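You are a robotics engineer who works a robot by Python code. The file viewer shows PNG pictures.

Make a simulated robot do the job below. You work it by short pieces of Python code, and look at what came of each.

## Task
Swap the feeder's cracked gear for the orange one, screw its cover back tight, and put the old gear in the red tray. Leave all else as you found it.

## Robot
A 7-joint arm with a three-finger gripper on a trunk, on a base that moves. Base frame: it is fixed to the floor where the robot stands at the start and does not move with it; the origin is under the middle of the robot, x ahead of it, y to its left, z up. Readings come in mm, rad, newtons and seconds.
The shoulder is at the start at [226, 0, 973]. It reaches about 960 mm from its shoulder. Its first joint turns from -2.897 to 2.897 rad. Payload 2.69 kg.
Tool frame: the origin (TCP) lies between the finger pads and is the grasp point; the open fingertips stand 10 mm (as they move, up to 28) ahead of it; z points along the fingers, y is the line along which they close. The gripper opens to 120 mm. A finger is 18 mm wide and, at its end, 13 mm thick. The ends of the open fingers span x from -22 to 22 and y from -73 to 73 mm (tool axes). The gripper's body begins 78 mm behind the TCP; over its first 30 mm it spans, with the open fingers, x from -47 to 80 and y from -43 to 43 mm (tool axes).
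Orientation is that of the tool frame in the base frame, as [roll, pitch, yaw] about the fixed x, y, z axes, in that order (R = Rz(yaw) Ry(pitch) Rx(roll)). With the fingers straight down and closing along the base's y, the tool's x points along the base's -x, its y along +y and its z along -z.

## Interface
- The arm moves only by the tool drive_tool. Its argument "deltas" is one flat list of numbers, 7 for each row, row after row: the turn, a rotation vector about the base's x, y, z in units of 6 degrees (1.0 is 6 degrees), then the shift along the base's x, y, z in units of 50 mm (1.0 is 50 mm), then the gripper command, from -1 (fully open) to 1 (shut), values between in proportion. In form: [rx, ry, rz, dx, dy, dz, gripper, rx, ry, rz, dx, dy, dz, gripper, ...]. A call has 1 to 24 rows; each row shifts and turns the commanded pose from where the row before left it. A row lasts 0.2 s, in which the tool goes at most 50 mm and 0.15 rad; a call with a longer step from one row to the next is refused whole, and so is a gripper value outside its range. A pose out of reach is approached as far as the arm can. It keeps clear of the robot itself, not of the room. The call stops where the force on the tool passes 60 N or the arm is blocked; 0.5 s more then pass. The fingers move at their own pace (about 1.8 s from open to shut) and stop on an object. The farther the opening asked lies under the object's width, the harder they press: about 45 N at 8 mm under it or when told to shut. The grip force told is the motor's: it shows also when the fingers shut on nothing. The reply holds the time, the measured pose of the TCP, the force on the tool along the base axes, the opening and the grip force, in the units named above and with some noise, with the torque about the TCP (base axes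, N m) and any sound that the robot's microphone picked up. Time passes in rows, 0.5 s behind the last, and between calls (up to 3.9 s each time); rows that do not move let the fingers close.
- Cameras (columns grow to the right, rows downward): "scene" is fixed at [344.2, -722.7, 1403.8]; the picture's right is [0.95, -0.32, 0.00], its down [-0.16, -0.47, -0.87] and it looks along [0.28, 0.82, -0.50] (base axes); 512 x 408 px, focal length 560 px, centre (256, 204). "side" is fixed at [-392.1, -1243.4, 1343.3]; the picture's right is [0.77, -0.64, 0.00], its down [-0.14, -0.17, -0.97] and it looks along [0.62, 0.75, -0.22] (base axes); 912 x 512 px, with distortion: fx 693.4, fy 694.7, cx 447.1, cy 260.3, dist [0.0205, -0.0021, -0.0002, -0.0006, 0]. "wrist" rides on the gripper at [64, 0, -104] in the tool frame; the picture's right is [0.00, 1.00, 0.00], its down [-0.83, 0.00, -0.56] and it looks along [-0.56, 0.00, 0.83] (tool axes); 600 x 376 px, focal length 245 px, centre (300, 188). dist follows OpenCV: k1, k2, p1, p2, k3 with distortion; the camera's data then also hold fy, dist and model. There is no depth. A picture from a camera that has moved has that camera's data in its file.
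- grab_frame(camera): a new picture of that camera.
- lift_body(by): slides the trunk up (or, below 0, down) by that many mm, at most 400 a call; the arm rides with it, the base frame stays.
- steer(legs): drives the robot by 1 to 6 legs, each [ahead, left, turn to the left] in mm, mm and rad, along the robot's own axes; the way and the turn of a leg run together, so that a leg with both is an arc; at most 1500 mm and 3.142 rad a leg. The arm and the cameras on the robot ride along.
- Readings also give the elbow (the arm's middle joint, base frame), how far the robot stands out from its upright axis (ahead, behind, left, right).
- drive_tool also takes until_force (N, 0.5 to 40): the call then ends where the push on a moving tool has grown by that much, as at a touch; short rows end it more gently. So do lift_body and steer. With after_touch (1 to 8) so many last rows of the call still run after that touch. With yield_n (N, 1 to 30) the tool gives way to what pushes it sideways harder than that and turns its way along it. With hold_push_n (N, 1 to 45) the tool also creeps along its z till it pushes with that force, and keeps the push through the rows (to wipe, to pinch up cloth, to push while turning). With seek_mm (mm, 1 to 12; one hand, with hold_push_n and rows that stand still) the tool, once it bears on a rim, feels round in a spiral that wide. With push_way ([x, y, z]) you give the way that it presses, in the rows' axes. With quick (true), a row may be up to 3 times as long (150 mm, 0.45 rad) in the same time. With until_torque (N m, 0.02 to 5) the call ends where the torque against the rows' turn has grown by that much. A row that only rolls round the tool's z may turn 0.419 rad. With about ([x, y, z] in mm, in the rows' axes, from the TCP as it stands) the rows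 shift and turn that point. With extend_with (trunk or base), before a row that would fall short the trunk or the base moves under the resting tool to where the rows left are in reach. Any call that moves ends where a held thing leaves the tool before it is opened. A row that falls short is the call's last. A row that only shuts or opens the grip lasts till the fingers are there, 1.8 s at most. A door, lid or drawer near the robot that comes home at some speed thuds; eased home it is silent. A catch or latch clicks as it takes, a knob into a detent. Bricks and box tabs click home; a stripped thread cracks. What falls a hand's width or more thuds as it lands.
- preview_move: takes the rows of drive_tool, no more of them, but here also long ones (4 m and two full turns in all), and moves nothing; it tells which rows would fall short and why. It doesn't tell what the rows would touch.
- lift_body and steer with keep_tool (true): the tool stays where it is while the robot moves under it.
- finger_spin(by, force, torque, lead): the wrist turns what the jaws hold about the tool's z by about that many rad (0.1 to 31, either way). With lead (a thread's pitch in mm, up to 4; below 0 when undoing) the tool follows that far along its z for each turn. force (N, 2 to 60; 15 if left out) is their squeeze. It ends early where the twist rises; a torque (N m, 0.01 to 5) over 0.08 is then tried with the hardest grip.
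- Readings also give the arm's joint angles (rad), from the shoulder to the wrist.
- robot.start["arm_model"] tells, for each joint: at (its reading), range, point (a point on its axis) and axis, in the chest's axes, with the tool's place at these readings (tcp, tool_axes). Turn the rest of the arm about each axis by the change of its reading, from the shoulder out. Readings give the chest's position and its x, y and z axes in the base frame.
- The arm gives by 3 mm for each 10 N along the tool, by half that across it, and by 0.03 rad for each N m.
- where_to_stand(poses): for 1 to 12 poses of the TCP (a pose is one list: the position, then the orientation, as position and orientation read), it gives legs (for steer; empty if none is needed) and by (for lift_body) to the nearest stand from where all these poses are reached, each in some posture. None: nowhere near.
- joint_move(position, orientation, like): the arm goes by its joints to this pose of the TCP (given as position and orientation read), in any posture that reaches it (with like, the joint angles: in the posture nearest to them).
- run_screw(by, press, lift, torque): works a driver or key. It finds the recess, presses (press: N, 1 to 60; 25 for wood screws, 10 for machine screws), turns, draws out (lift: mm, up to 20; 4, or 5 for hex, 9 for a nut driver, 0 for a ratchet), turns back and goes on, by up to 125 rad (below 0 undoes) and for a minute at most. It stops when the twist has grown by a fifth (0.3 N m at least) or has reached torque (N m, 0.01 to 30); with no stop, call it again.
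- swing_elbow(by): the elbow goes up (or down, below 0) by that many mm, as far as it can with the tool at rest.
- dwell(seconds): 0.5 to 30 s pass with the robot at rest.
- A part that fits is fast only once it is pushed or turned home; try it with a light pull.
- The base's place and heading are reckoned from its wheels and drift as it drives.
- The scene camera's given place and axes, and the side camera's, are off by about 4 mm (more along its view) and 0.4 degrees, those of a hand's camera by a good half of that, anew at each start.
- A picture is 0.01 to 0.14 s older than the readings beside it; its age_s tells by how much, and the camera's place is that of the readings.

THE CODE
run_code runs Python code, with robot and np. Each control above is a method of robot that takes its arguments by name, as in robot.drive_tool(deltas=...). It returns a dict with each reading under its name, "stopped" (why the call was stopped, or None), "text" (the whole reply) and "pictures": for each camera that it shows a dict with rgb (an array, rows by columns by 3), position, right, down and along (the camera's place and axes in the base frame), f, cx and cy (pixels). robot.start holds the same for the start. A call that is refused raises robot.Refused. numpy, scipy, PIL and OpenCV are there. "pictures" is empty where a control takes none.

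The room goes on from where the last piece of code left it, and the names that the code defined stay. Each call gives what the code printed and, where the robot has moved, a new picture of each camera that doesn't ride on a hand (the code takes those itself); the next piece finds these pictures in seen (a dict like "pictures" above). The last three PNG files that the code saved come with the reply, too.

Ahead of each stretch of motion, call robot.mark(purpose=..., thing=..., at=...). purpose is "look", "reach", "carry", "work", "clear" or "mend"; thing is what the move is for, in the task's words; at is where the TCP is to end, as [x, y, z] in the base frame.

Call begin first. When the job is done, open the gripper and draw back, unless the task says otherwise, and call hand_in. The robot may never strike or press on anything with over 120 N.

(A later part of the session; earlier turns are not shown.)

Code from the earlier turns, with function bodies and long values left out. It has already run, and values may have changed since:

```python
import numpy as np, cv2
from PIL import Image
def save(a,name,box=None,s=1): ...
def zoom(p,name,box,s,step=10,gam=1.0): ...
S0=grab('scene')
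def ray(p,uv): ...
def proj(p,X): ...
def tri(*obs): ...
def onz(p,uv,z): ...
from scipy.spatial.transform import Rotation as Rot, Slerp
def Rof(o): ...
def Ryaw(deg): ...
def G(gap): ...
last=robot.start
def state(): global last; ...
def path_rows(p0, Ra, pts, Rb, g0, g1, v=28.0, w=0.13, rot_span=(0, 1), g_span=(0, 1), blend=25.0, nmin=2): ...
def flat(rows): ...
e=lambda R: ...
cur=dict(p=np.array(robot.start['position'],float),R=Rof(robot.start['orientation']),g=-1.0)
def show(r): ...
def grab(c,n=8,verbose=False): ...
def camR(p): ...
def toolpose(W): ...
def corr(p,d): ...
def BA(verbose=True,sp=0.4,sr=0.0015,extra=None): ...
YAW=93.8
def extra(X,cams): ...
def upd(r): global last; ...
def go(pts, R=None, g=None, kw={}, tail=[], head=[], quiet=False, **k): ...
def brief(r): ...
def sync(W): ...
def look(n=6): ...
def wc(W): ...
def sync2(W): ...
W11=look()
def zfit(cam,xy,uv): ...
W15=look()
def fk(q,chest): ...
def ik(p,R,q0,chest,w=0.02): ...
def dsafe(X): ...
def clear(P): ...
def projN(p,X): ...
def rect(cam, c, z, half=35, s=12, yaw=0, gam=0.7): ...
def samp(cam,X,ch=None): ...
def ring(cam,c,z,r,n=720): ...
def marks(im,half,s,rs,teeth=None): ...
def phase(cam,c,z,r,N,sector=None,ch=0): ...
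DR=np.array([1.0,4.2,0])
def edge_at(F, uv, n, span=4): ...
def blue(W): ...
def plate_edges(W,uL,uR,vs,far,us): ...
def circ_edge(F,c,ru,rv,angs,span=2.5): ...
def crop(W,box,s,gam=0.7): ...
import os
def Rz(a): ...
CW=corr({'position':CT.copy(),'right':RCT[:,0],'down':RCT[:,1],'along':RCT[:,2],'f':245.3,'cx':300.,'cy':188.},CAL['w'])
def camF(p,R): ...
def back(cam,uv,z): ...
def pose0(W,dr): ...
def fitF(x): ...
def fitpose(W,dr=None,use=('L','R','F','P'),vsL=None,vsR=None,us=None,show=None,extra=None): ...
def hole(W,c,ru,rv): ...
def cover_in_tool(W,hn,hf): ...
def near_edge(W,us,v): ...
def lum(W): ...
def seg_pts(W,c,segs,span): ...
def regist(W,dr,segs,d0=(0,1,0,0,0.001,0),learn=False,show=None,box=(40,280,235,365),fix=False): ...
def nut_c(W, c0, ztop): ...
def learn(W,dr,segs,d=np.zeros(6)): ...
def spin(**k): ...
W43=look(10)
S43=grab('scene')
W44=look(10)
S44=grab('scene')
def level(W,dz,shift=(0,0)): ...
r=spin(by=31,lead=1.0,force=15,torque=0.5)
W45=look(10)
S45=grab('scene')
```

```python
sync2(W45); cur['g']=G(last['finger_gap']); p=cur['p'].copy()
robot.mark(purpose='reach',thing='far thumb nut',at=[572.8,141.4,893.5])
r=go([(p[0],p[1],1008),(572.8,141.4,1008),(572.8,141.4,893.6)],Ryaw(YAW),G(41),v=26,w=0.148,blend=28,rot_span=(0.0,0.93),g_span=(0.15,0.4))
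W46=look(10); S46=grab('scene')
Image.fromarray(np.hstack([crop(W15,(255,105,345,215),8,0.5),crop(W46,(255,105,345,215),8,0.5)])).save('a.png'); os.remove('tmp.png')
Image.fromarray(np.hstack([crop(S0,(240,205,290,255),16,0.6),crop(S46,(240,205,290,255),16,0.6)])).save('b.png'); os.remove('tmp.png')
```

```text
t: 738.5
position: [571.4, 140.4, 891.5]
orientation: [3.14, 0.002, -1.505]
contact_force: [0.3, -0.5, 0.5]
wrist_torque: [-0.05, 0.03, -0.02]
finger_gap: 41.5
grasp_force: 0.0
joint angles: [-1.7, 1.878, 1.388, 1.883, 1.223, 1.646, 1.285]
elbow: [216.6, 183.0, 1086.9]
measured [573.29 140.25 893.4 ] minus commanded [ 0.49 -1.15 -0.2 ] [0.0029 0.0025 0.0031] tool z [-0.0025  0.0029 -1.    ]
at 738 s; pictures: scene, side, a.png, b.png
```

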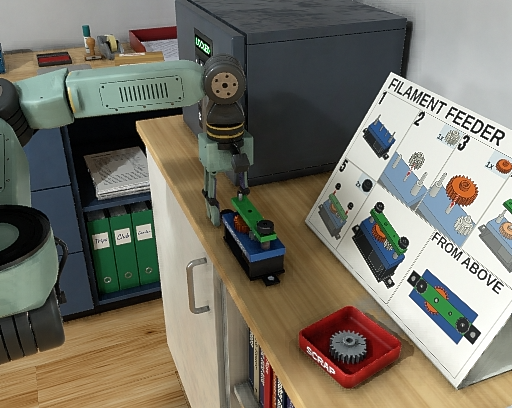

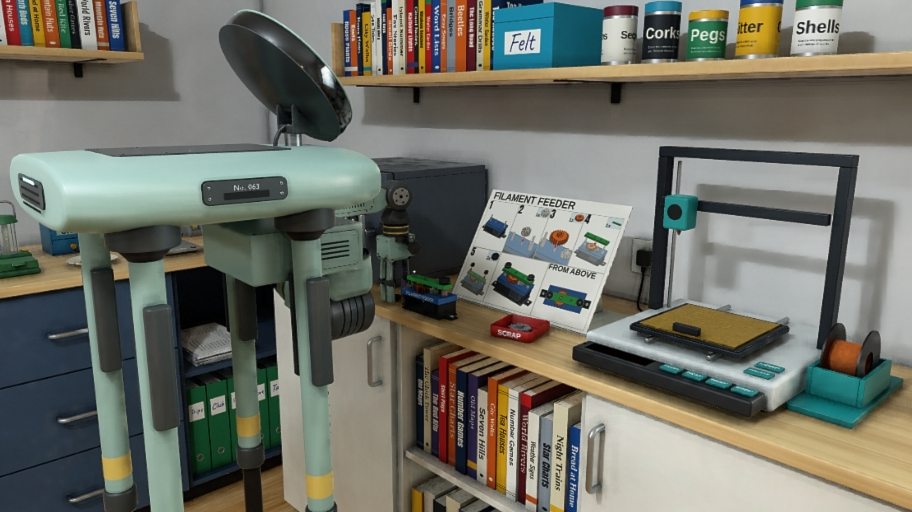

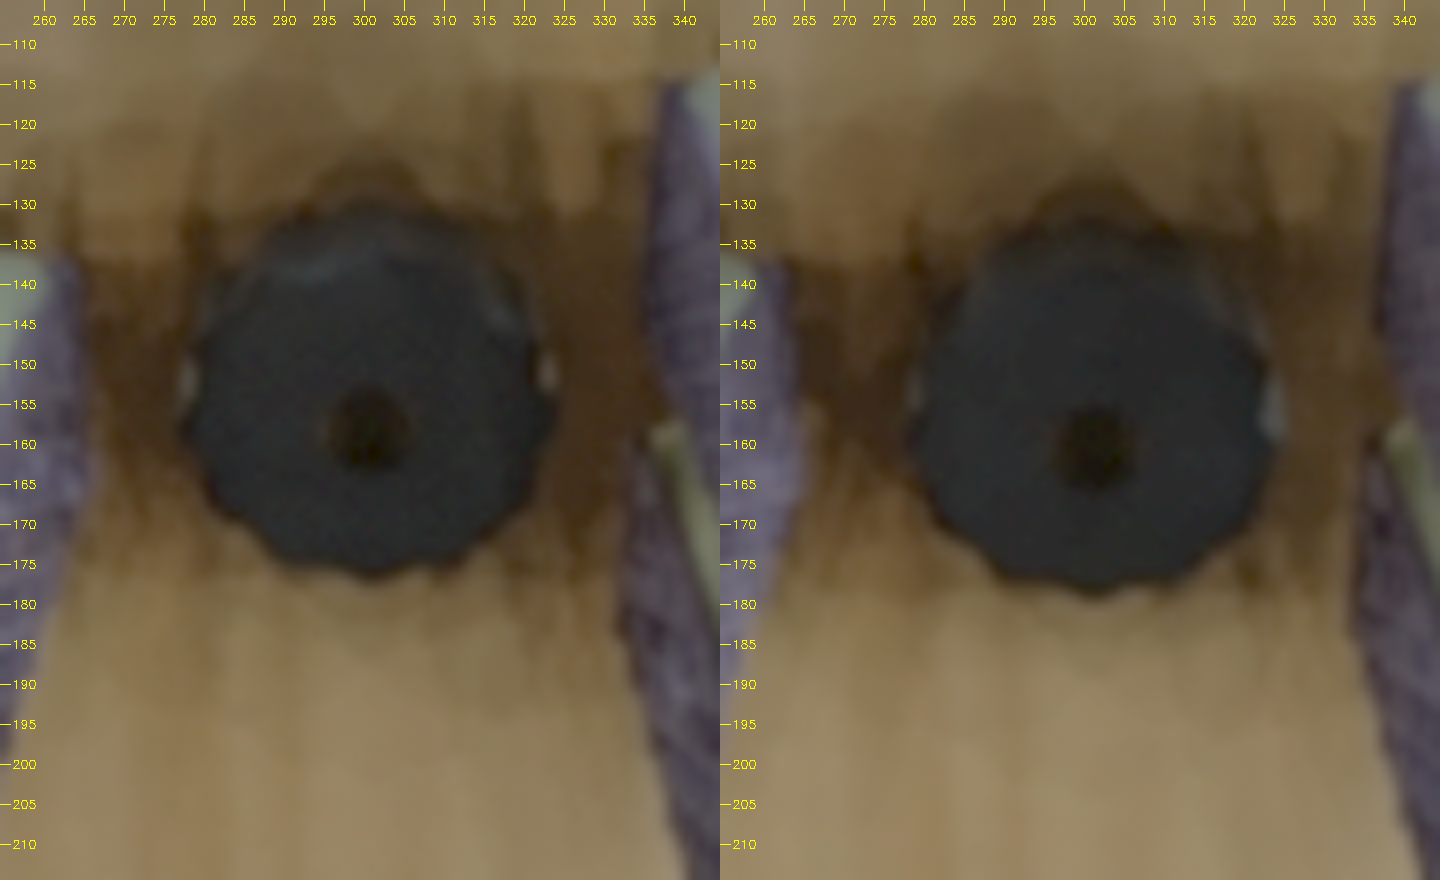

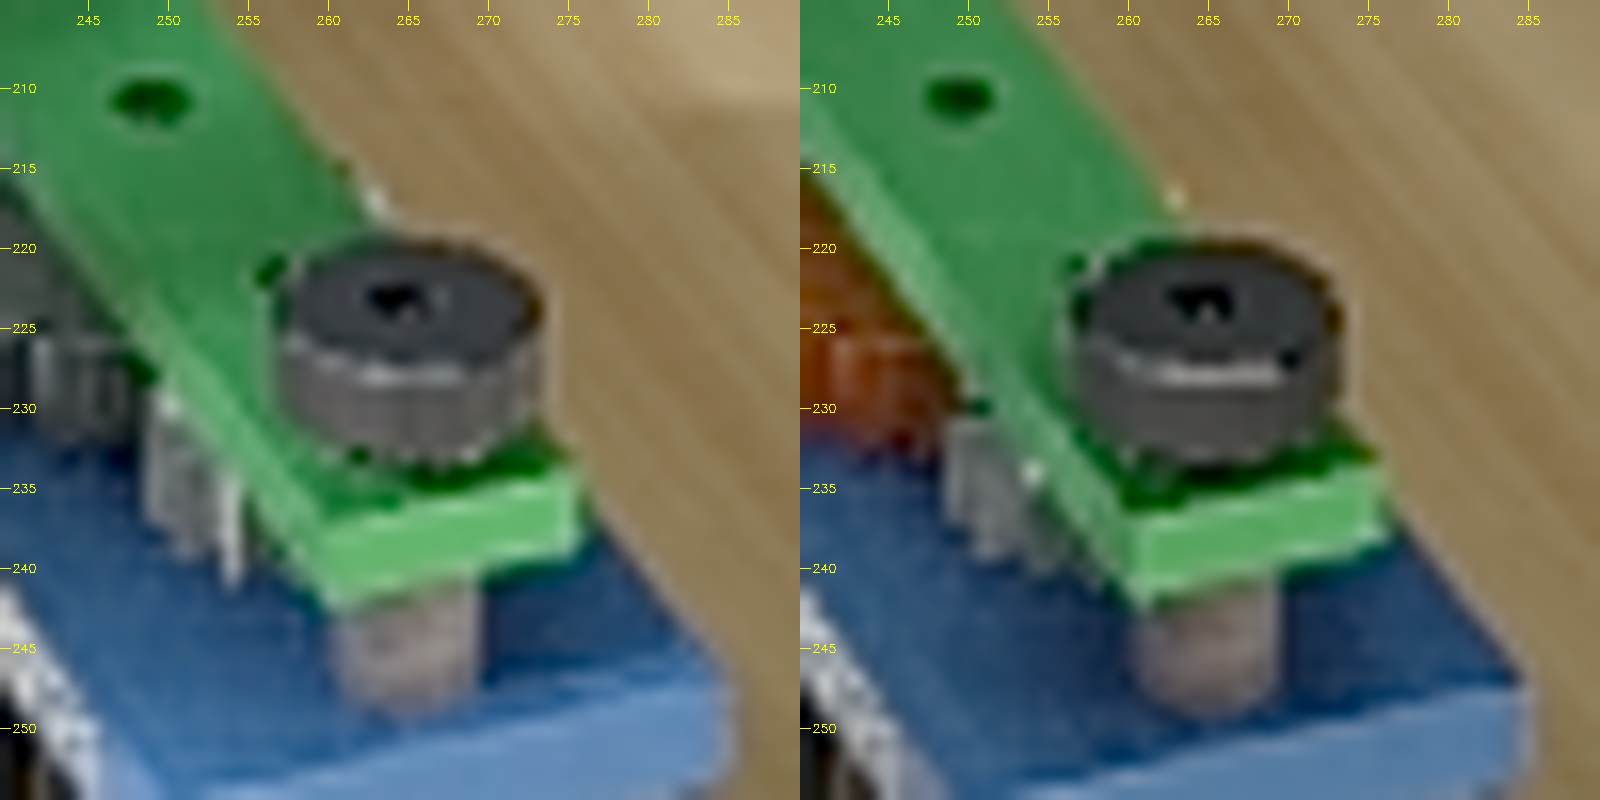

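```python
r=robot.drive_tool(deltas=[0,0,0,0,0,0,G(15)]); upd(r); cur['g']=G(15); print(r['finger_gap'],r['grasp_force'],r['contact_force'])
W47=look(10)
robot.mark(purpose='carry',thing='far thumb nut',at=[577.3,71.0,975])
r=go([(572.8,141.4,1004),(577.3,71.0,1008),(577.3,71.0,988)],Ryaw(YAW),v=24,blend=22)
W48=look(12); S48=grab('scene')
Image.fromarray(np.hstack([crop(W11,(235,0,365,200),6,0.6),crop(W48,(235,0,365,200),6,0.6)])).save('a.png')
Image.fromarray(np.hstack([crop(W11,(272,130,328,186),10,0.45),crop(W48,(272,130,328,186),10,0.45),crop(W47,(272,130,328,186),10,0.45)])).save('b.png'); os.remove('tmp.png')
zoom(S48,'c.png',(205,160,285,245),10,10,gam=0.7)
```

```text
25.5 36.7 [0.3, -0.8, -0.1]
measured [573.22 140.35 893.4 ] minus commanded [ 0.42 -1.05 -0.2 ] [0.003  0.0023 0.0031] tool z [-0.0023  0.0029 -1.    ]
t: 741.8
position: [577.3, 69.6, 985.7]
orientation: [3.14, 0.002, -1.506]
contact_force: [-0.6, -0.6, -0.9]
wrist_torque: [-0.02, -0.02, 0.03]
finger_gap: 25.5
grasp_force: 41.4
joint angles: [-1.606, 1.946, 1.169, 1.868, 1.082, 1.817, 1.11]
elbow: [245.0, 173.9, 1117.2]
measured [577.05  70.51 985.94] minus commanded [-0.25 -0.49 -2.06] [0.0036 0.0012 0.0044] tool z [-0.0012  0.0036 -1.    ]
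at 742 s; pictures: scene, side, a.png, b.png, c.png
```

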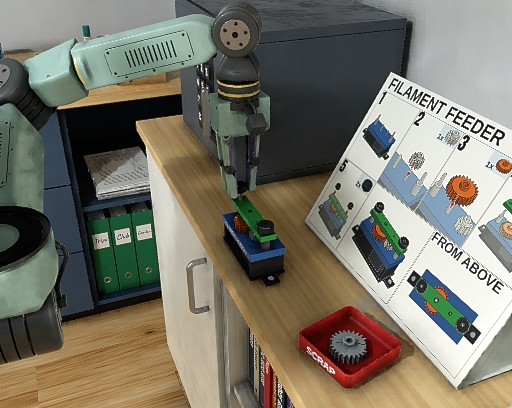

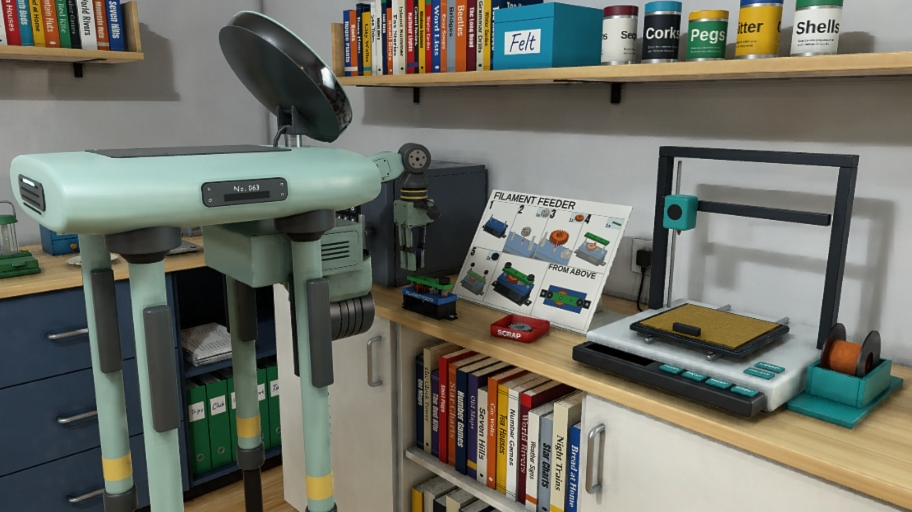

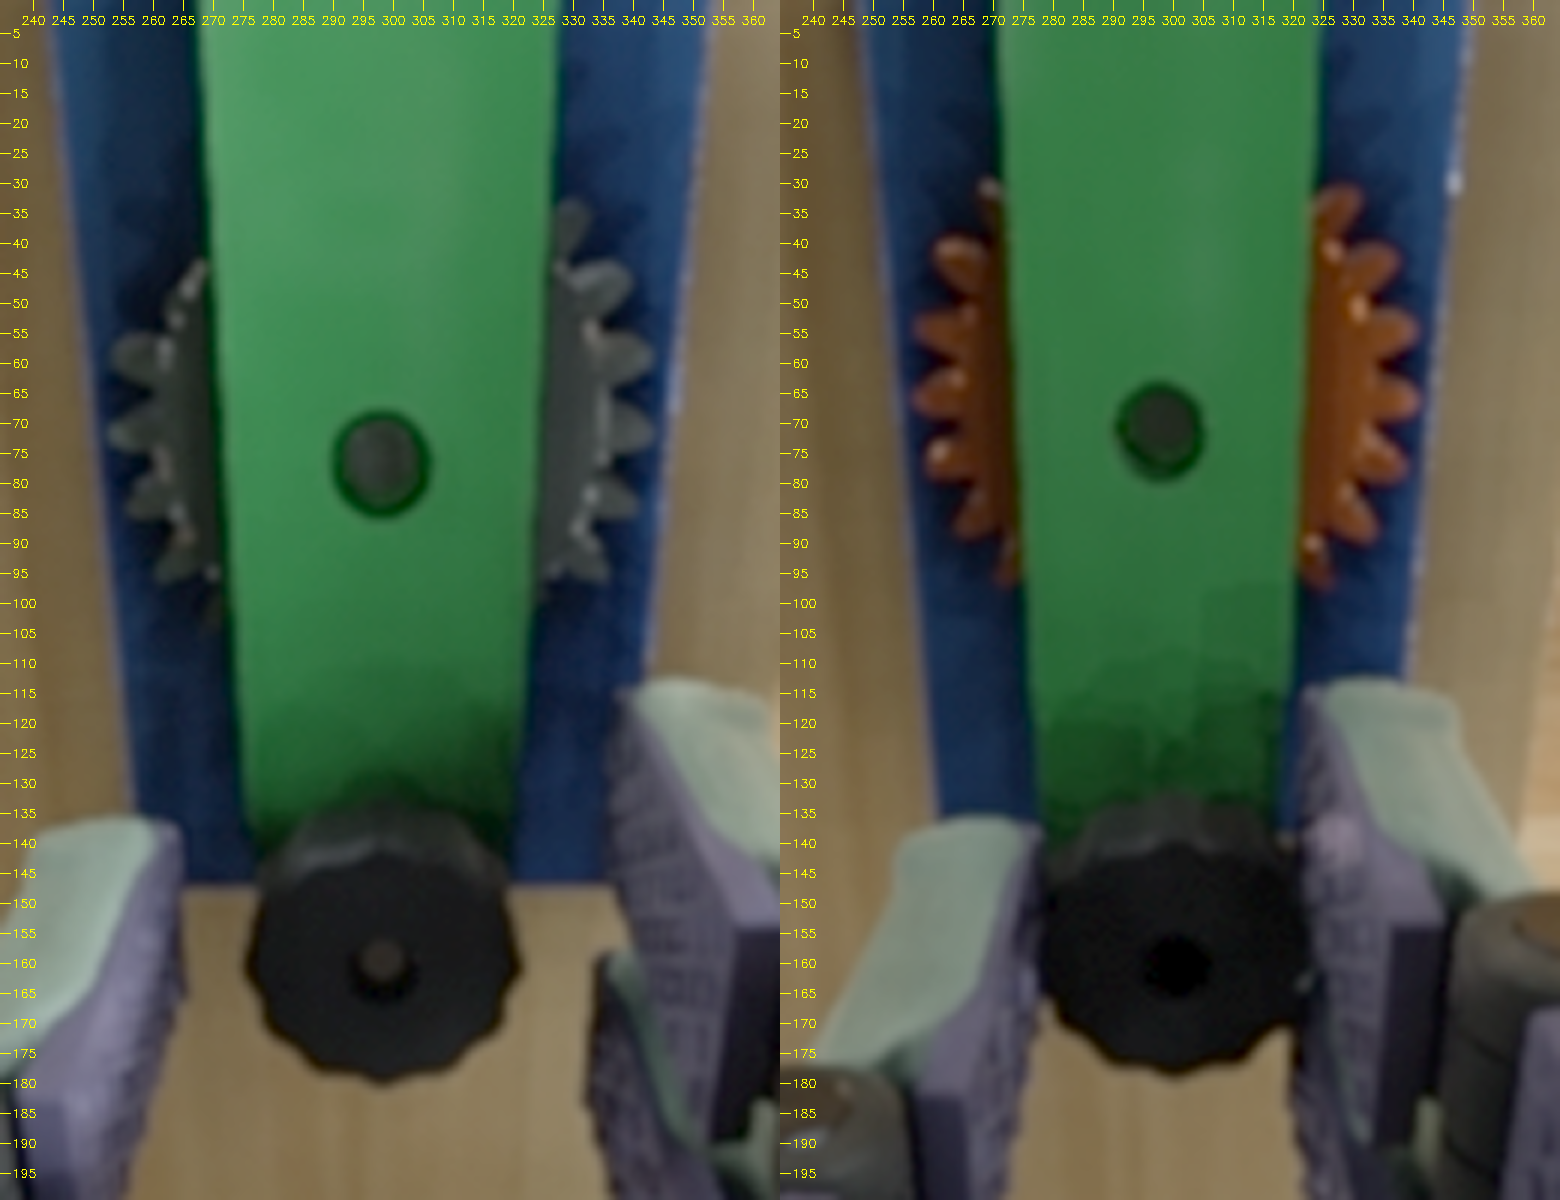

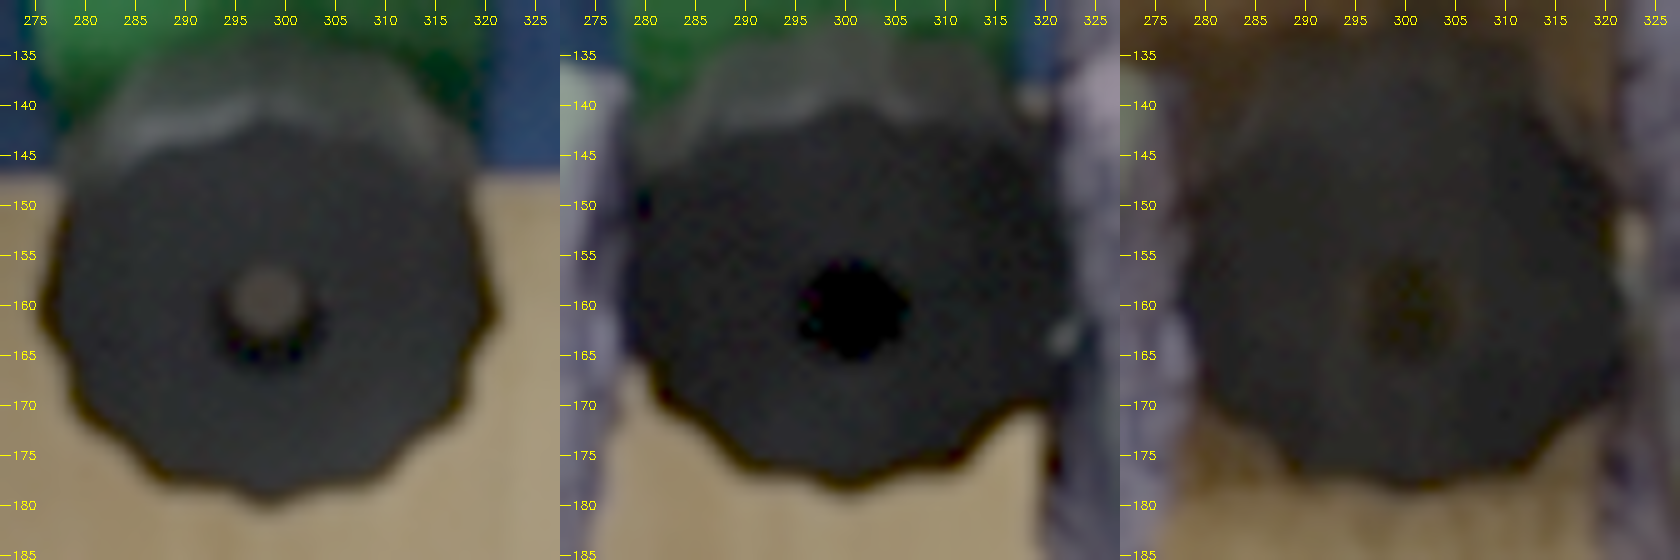

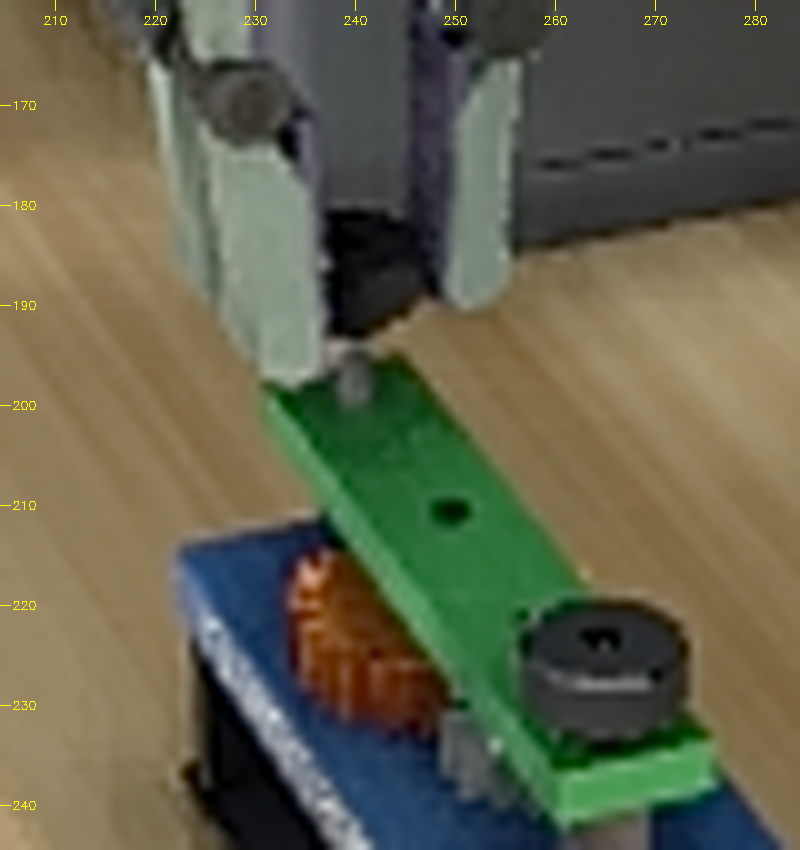

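```python
def shaft_extra(uv): return lambda c:back(c,uv,935.5)[0][:2]/0.15
for nm,W,dr,sh,hc in (('W11',W11,0*DR,(298.0,76.3),(298.3,161.2)),('W48',W48,DR,(298.6,70.0),(300.5,160.5))):
    p,R=fitpose(W,dr,use=('L','R'),vsL=range(5,130,6),vsR=range(5,108,6),extra=shaft_extra(sh))
    zt=p[2]-953.5 if nm=='W11' else 17.3
    b=back(CW,hc,zt)[0]; print(nm,'nut in tool',b.round(2),'in F',(p+R@b).round(2),'bottom',(p+R@(b+[0,0,15])).round(2))
```

```text
fit [-9.040e-01 -8.000e-01  2.391e+00  0.000e+00  2.000e-03 -4.000e-03] cost 14.1 TCP in F [-5.700e-01  3.952e+01  9.731e+02] yaw 89.73 z axis [-0.0024 -0.0012 -1.    ]
W11 nut in tool [-1.59 -0.65 19.6 ] in F [4.000e-02 4.109e+01 9.535e+02] bottom [1.000e-02 4.107e+01 9.385e+02]
fit [-6.200e-02  1.670e-01  2.142e+00  0.000e+00  2.000e-03 -5.000e-03] cost 23.6 TCP in F [-3.9000e-01  4.0140e+01  9.8808e+02] yaw 89.96 z axis [-0.0031  0.004  -1.    ]
W48 nut in tool [ 0.06  0.58 17.3 ] in F [ -1.02  40.16 970.78] bottom [ -1.07  40.22 955.78]
at 742 s; pictures: none, as the robot has not moved
```

```python
robot.mark(purpose='work',thing='far thumb nut',at=[578.1,70.8,971])
q=cur['p']+Rz(3.8)@np.array([0.8,-0.25,0])
r=go([(q[0],q[1],987),(q[0],q[1],971)],v=3,blend=1,kw=dict(until_force=6))
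W49=look(12); S49=grab('scene')
zoom(W49,'a.png',(235,0,365,200),5,10,gam=0.6)
zoom(S49,'c.png',(205,160,285,245),10,10,gam=0.7)
```

```text
t: 744.0
position: [577.0, 68.7, 974.8]
orientation: [3.138, 0.002, -1.505]
contact_force: [-0.5, 0.7, 0.7]
wrist_torque: [0.0, 0.03, 0.07]
finger_gap: 25.5
grasp_force: 40.9
joint angles: [-1.606, 1.932, 1.185, 1.883, 1.098, 1.803, 1.103]
elbow: [248.3, 175.1, 1110.6]
stopped in row 8: the force on the tool changed by as much as was asked; the commanded pose now lies on the row's line, as far along as the tool got
measured [578.78  70.81 973.72] minus commanded [ 1.78  2.11 -1.08] [-0.0002 -0.0008  0.0048] tool z [-0.0029  0.0016 -1.    ]
at 744 s; pictures: scene, side, a.png, c.png
```

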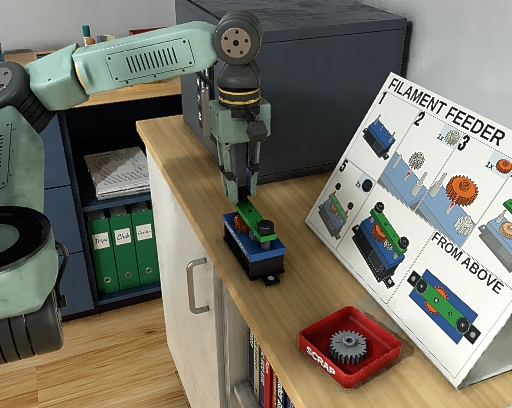

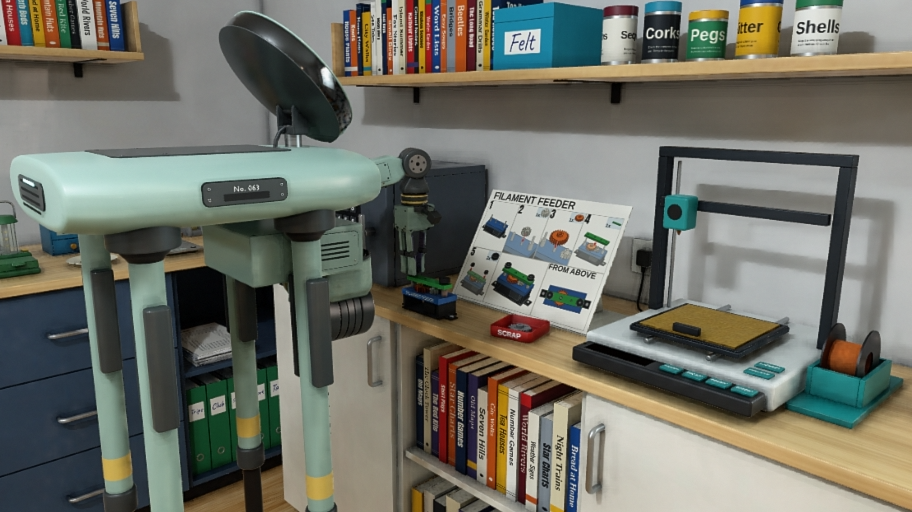

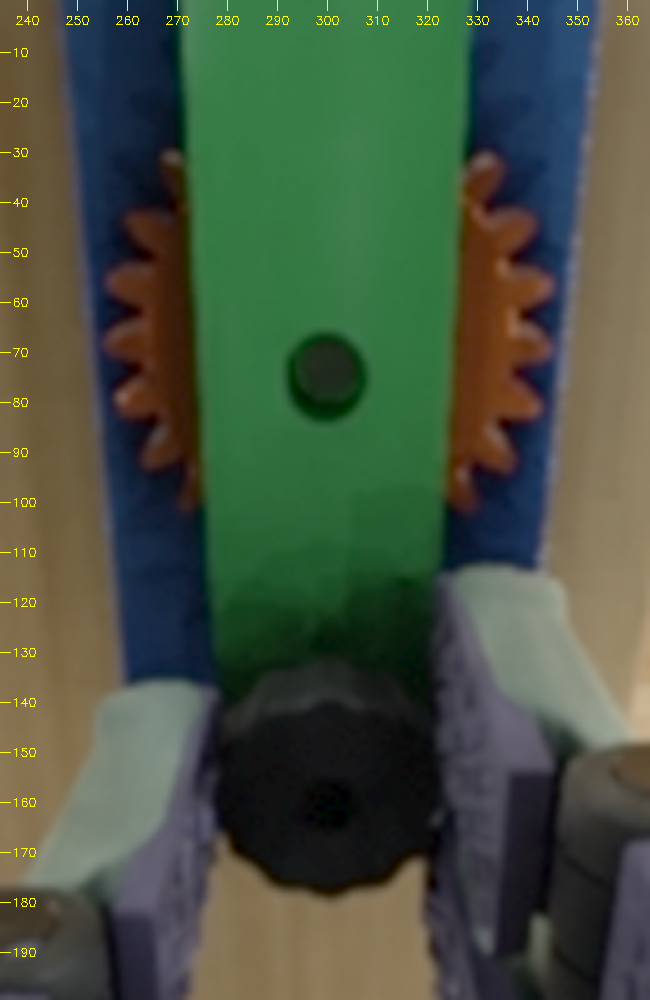

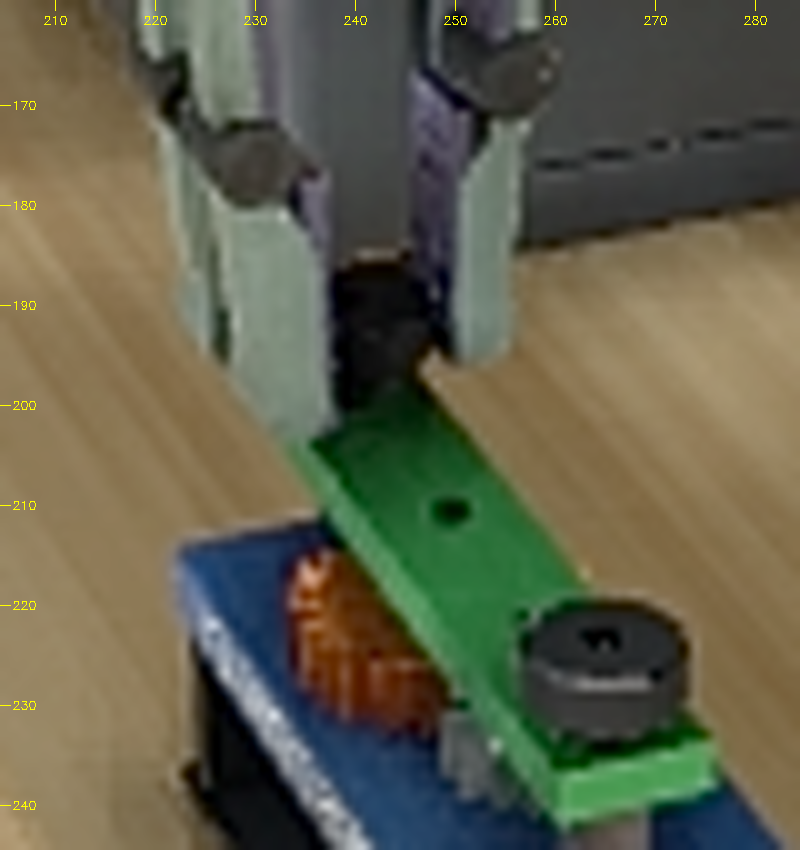

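```python
r=spin(by=31,lead=1.0,force=15,torque=0.5)
W50=look(10); S50=grab('scene')
zoom(W50,'b.png',(255,105,345,215),8,5,gam=0.5)
zoom(S50,'c.png',(205,160,285,245),10,10,gam=0.7)
```

```text
{'stopped': None, 't': 804.9, 'position': [576.4, 69.4, 971.8], 'orientation': [-3.14, 0.007, -3.088], 'mean force': [-0.1, 0.14, 0.02], 'wrist_torque': [0.0, 0.02, 0.0], 'finger_gap': 37.4, 'fingers rolled': 8.919, 'strokes': 9, 'elbow': [277.3, 192.7, 1041.5]}
[]
measured [577.52  68.66 969.75] minus commanded [ 0.52 -0.04 -5.05] [ 1.1000e-03 -7.2000e-03 -1.5776e+00] tool z [ 7.1e-03 -2.0e-04 -1.0e+00]
at 805 s; pictures: scene, side, b.png, c.png
```

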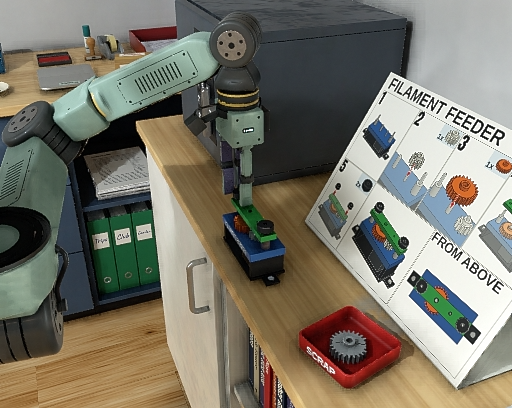

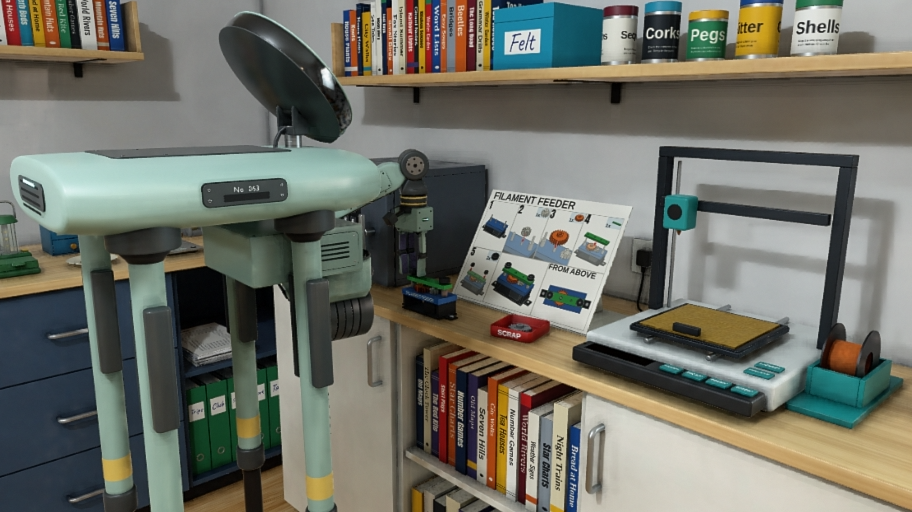

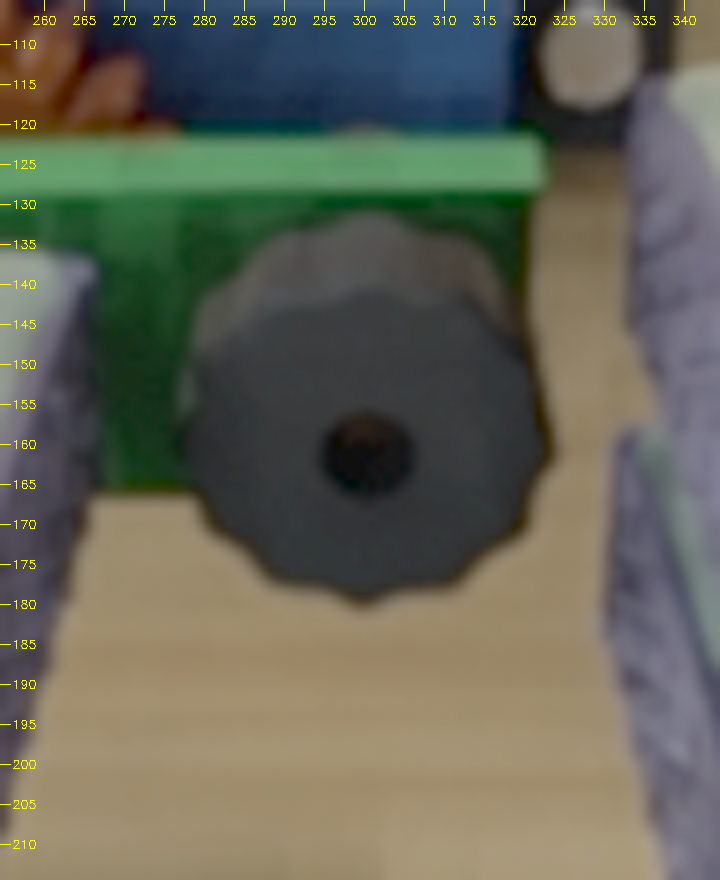

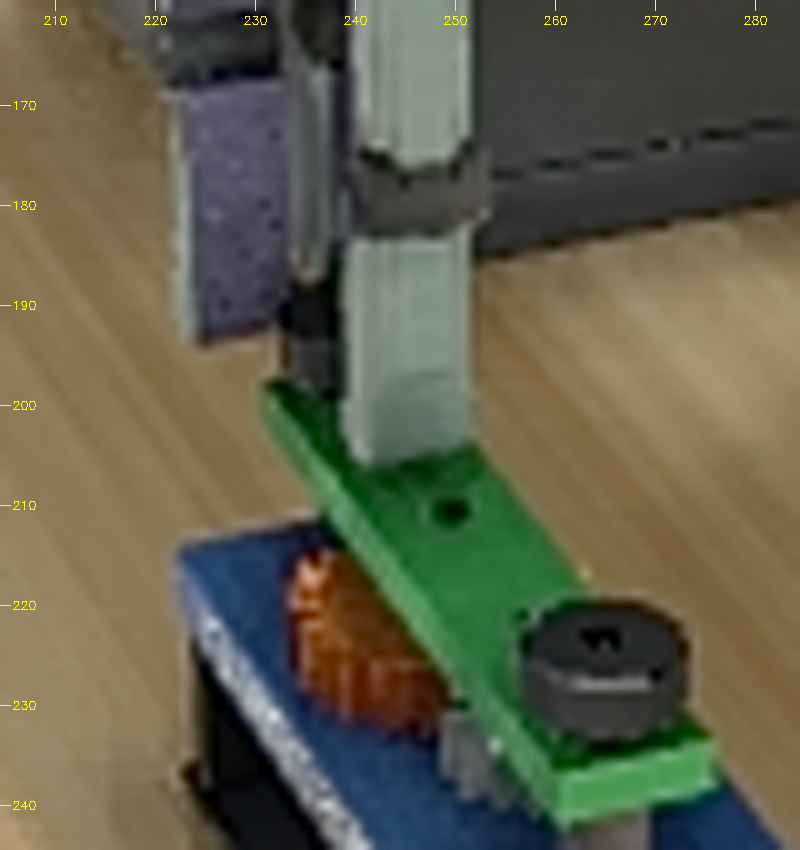

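```python
r=spin(by=31,lead=0.3,force=15,torque=0.5)
W51=look(10); S51=grab('scene')
zoom(W51,'b.png',(255,105,345,215),8,5,gam=0.5)
zoom(S51,'c.png',(205,160,285,245),10,10,gam=0.7)
```

```text
{'stopped': None, 't': 867.2, 'position': [577.1, 68.2, 967.7], 'orientation': [-3.135, 0.005, -3.103], 'mean force': [-0.14, 0.15, -0.01], 'wrist_torque': [-0.04, 0.0, -0.02], 'finger_gap': 37.1, 'fingers rolled': 8.378, 'strokes': 8, 'elbow': [276.9, 195.7, 1040.5]}
[]
measured [577.93  69.27 967.21] minus commanded [ 0.93  0.57 -7.59] [-0.0028 -0.0104 -1.5949] tool z [ 0.0066 -0.0047 -1.    ]
at 867 s; pictures: scene, side, b.png, c.png
```

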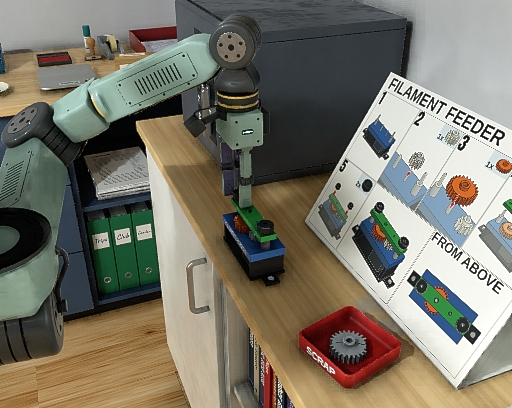

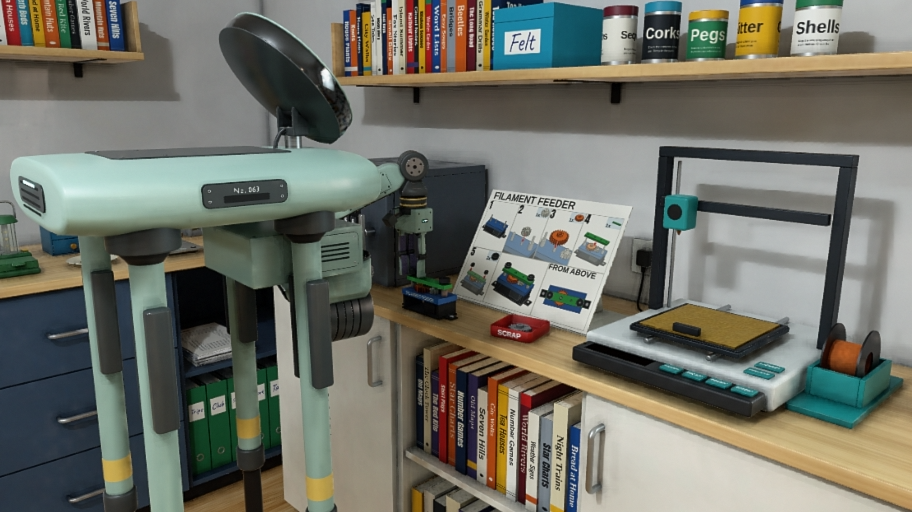

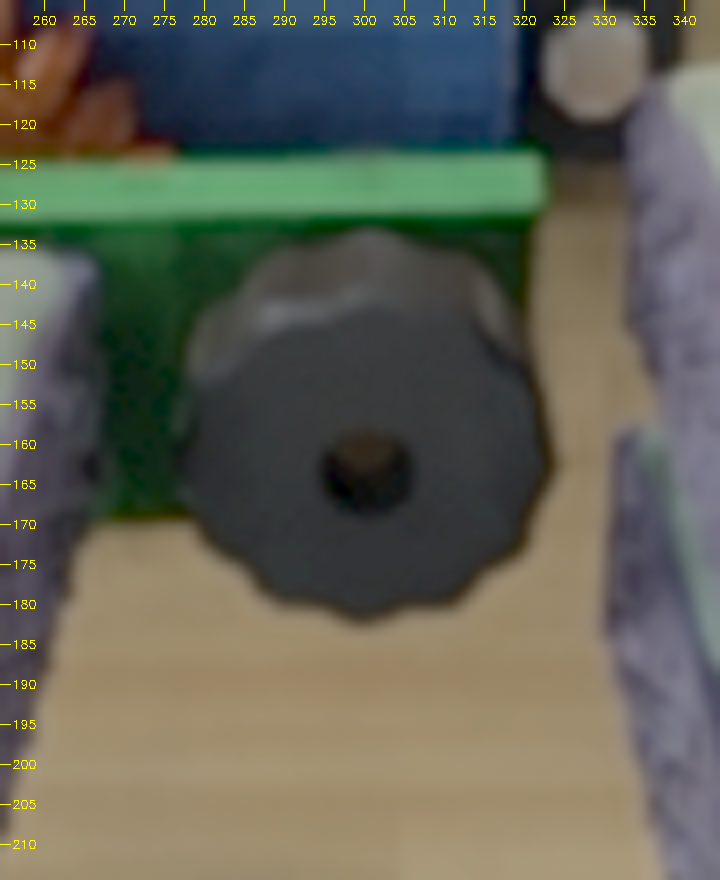

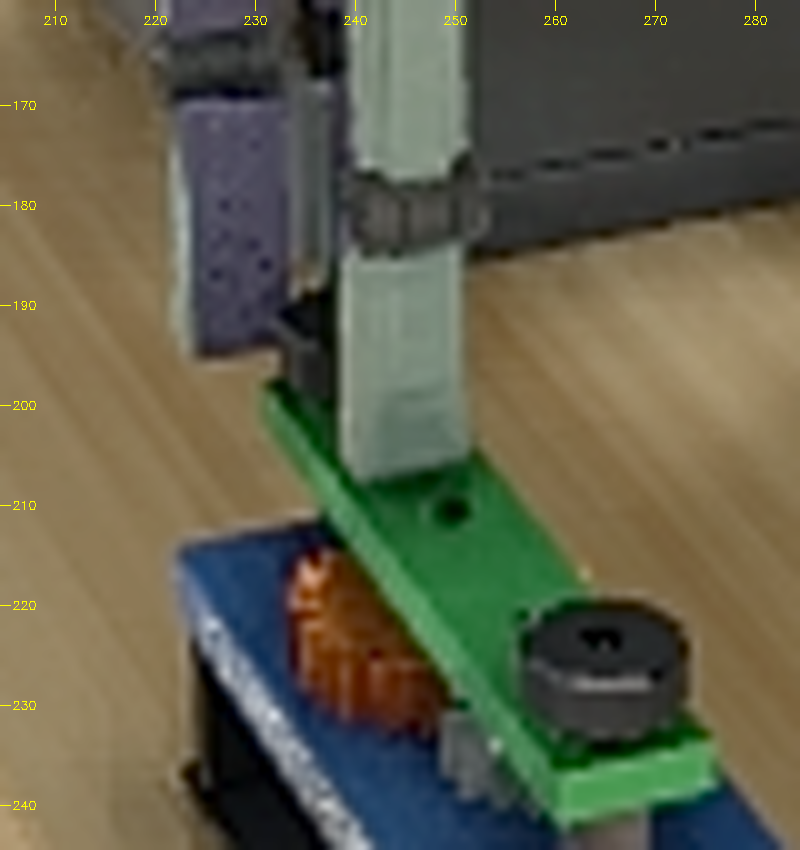

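```python
r=level(W51,4.2); print(r['position'],r['orientation'],r['finger_gap'])
r=spin(by=31,lead=1.0,force=15,torque=0.5)
W52=look(10); S52=grab('scene')
zoom(W52,'b.png',(255,105,345,215),8,5,gam=0.5)
zoom(S52,'c.png',(205,160,285,245),10,10,gam=0.7)
```

```text
[577.1, 69.6, 970.8] [3.135, -0.002, -3.104] 37.1
{'stopped': None, 't': 932.5, 'position': [577.0, 68.1, 969.5], 'orientation': [-3.14, 0.006, -3.101], 'mean force': [-0.22, -0.08, 0.13], 'wrist_torque': [-0.01, -0.01, 0.02], 'finger_gap': 37.6, 'fingers rolled': 8.378, 'strokes': 8, 'elbow': [280.0, 195.1, 1040.5]}
[]
measured [577.09  70.36 968.95] minus commanded [-0.69  1.29 -3.16] [-0.0005 -0.0054  0.007 ] tool z [ 5.4e-03 -5.0e-04 -1.0e+00]
at 933 s; pictures: scene, side, b.png, c.png
```

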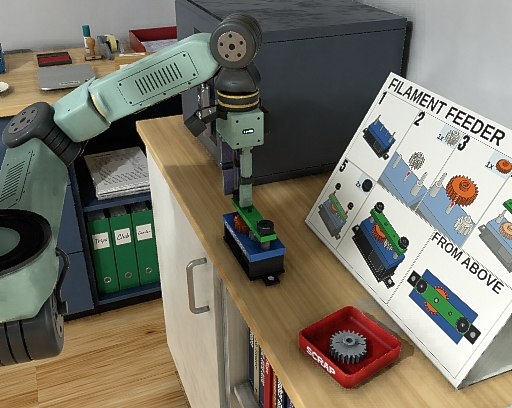

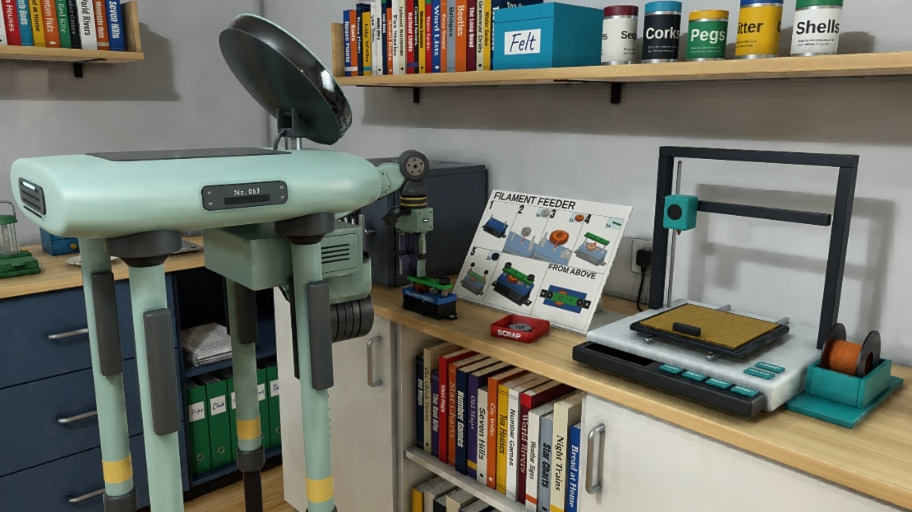

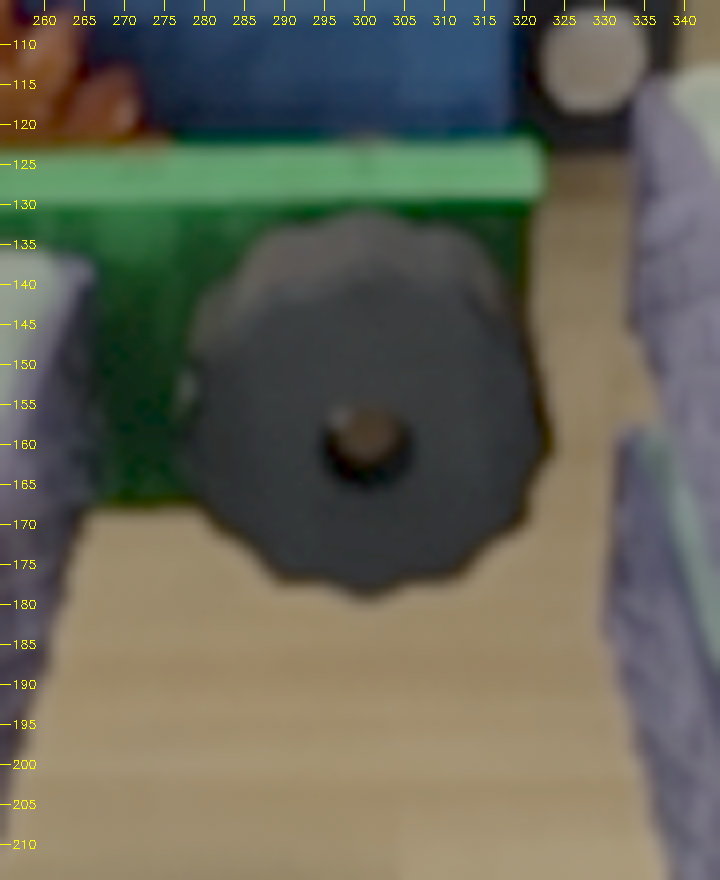

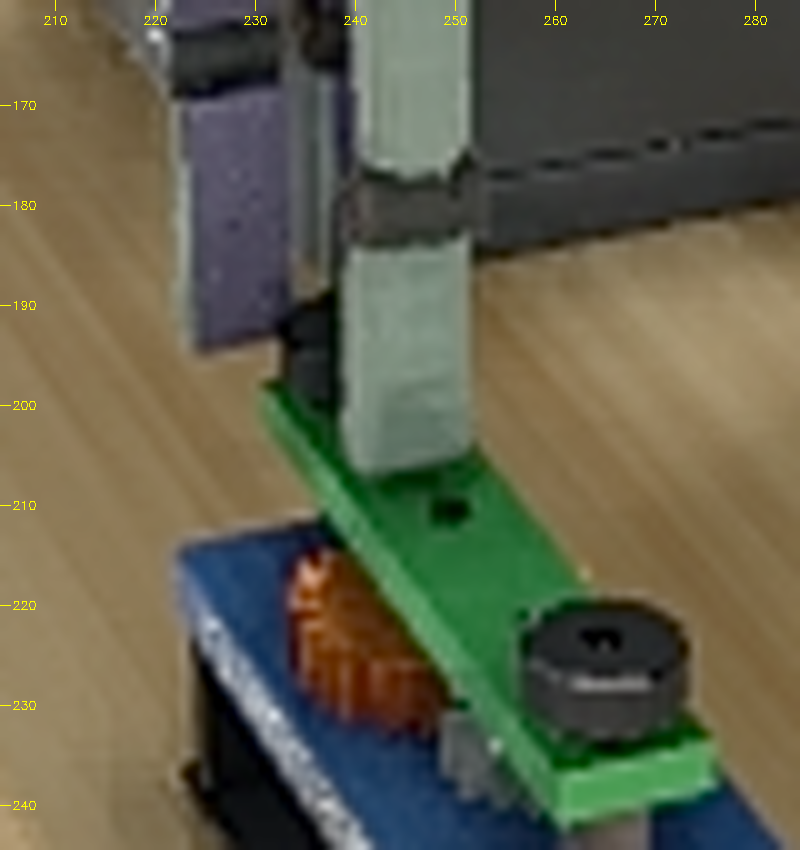

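```python
r=spin(by=6,lead=1.0,force=15,torque=0.5)
W53=look(10); S53=grab('scene')
zoom(W53,'b.png',(255,105,345,215),8,5,gam=0.5)
zoom(S53,'c.png',(205,160,285,245),10,10,gam=0.7)
```

```text
{'stopped': 'the twist at the wrist rose to the torque asked for', 't': 949.0, 'position': [577.5, 70.2, 967.0], 'orientation': [3.136, 0.002, -2.253], 'mean force': [0.02, -0.03, 0.04], 'wrist_torque': [0.01, 0.0, 0.0], 'finger_gap': 37.6, 'fingers rolled': 0.017, 'strokes': 2, 'elbow': [264.4, 190.7, 1069.9]}
['stopped: the twist at the wrist rose to the torque asked for']
measured [577.09  70.2  968.44] minus commanded [-0.7   1.13 -3.67] [ 0.0045 -0.002   0.8518] tool z [-0.      0.0048 -1.    ]
at 949 s; pictures: scene, side, b.png, c.png
```

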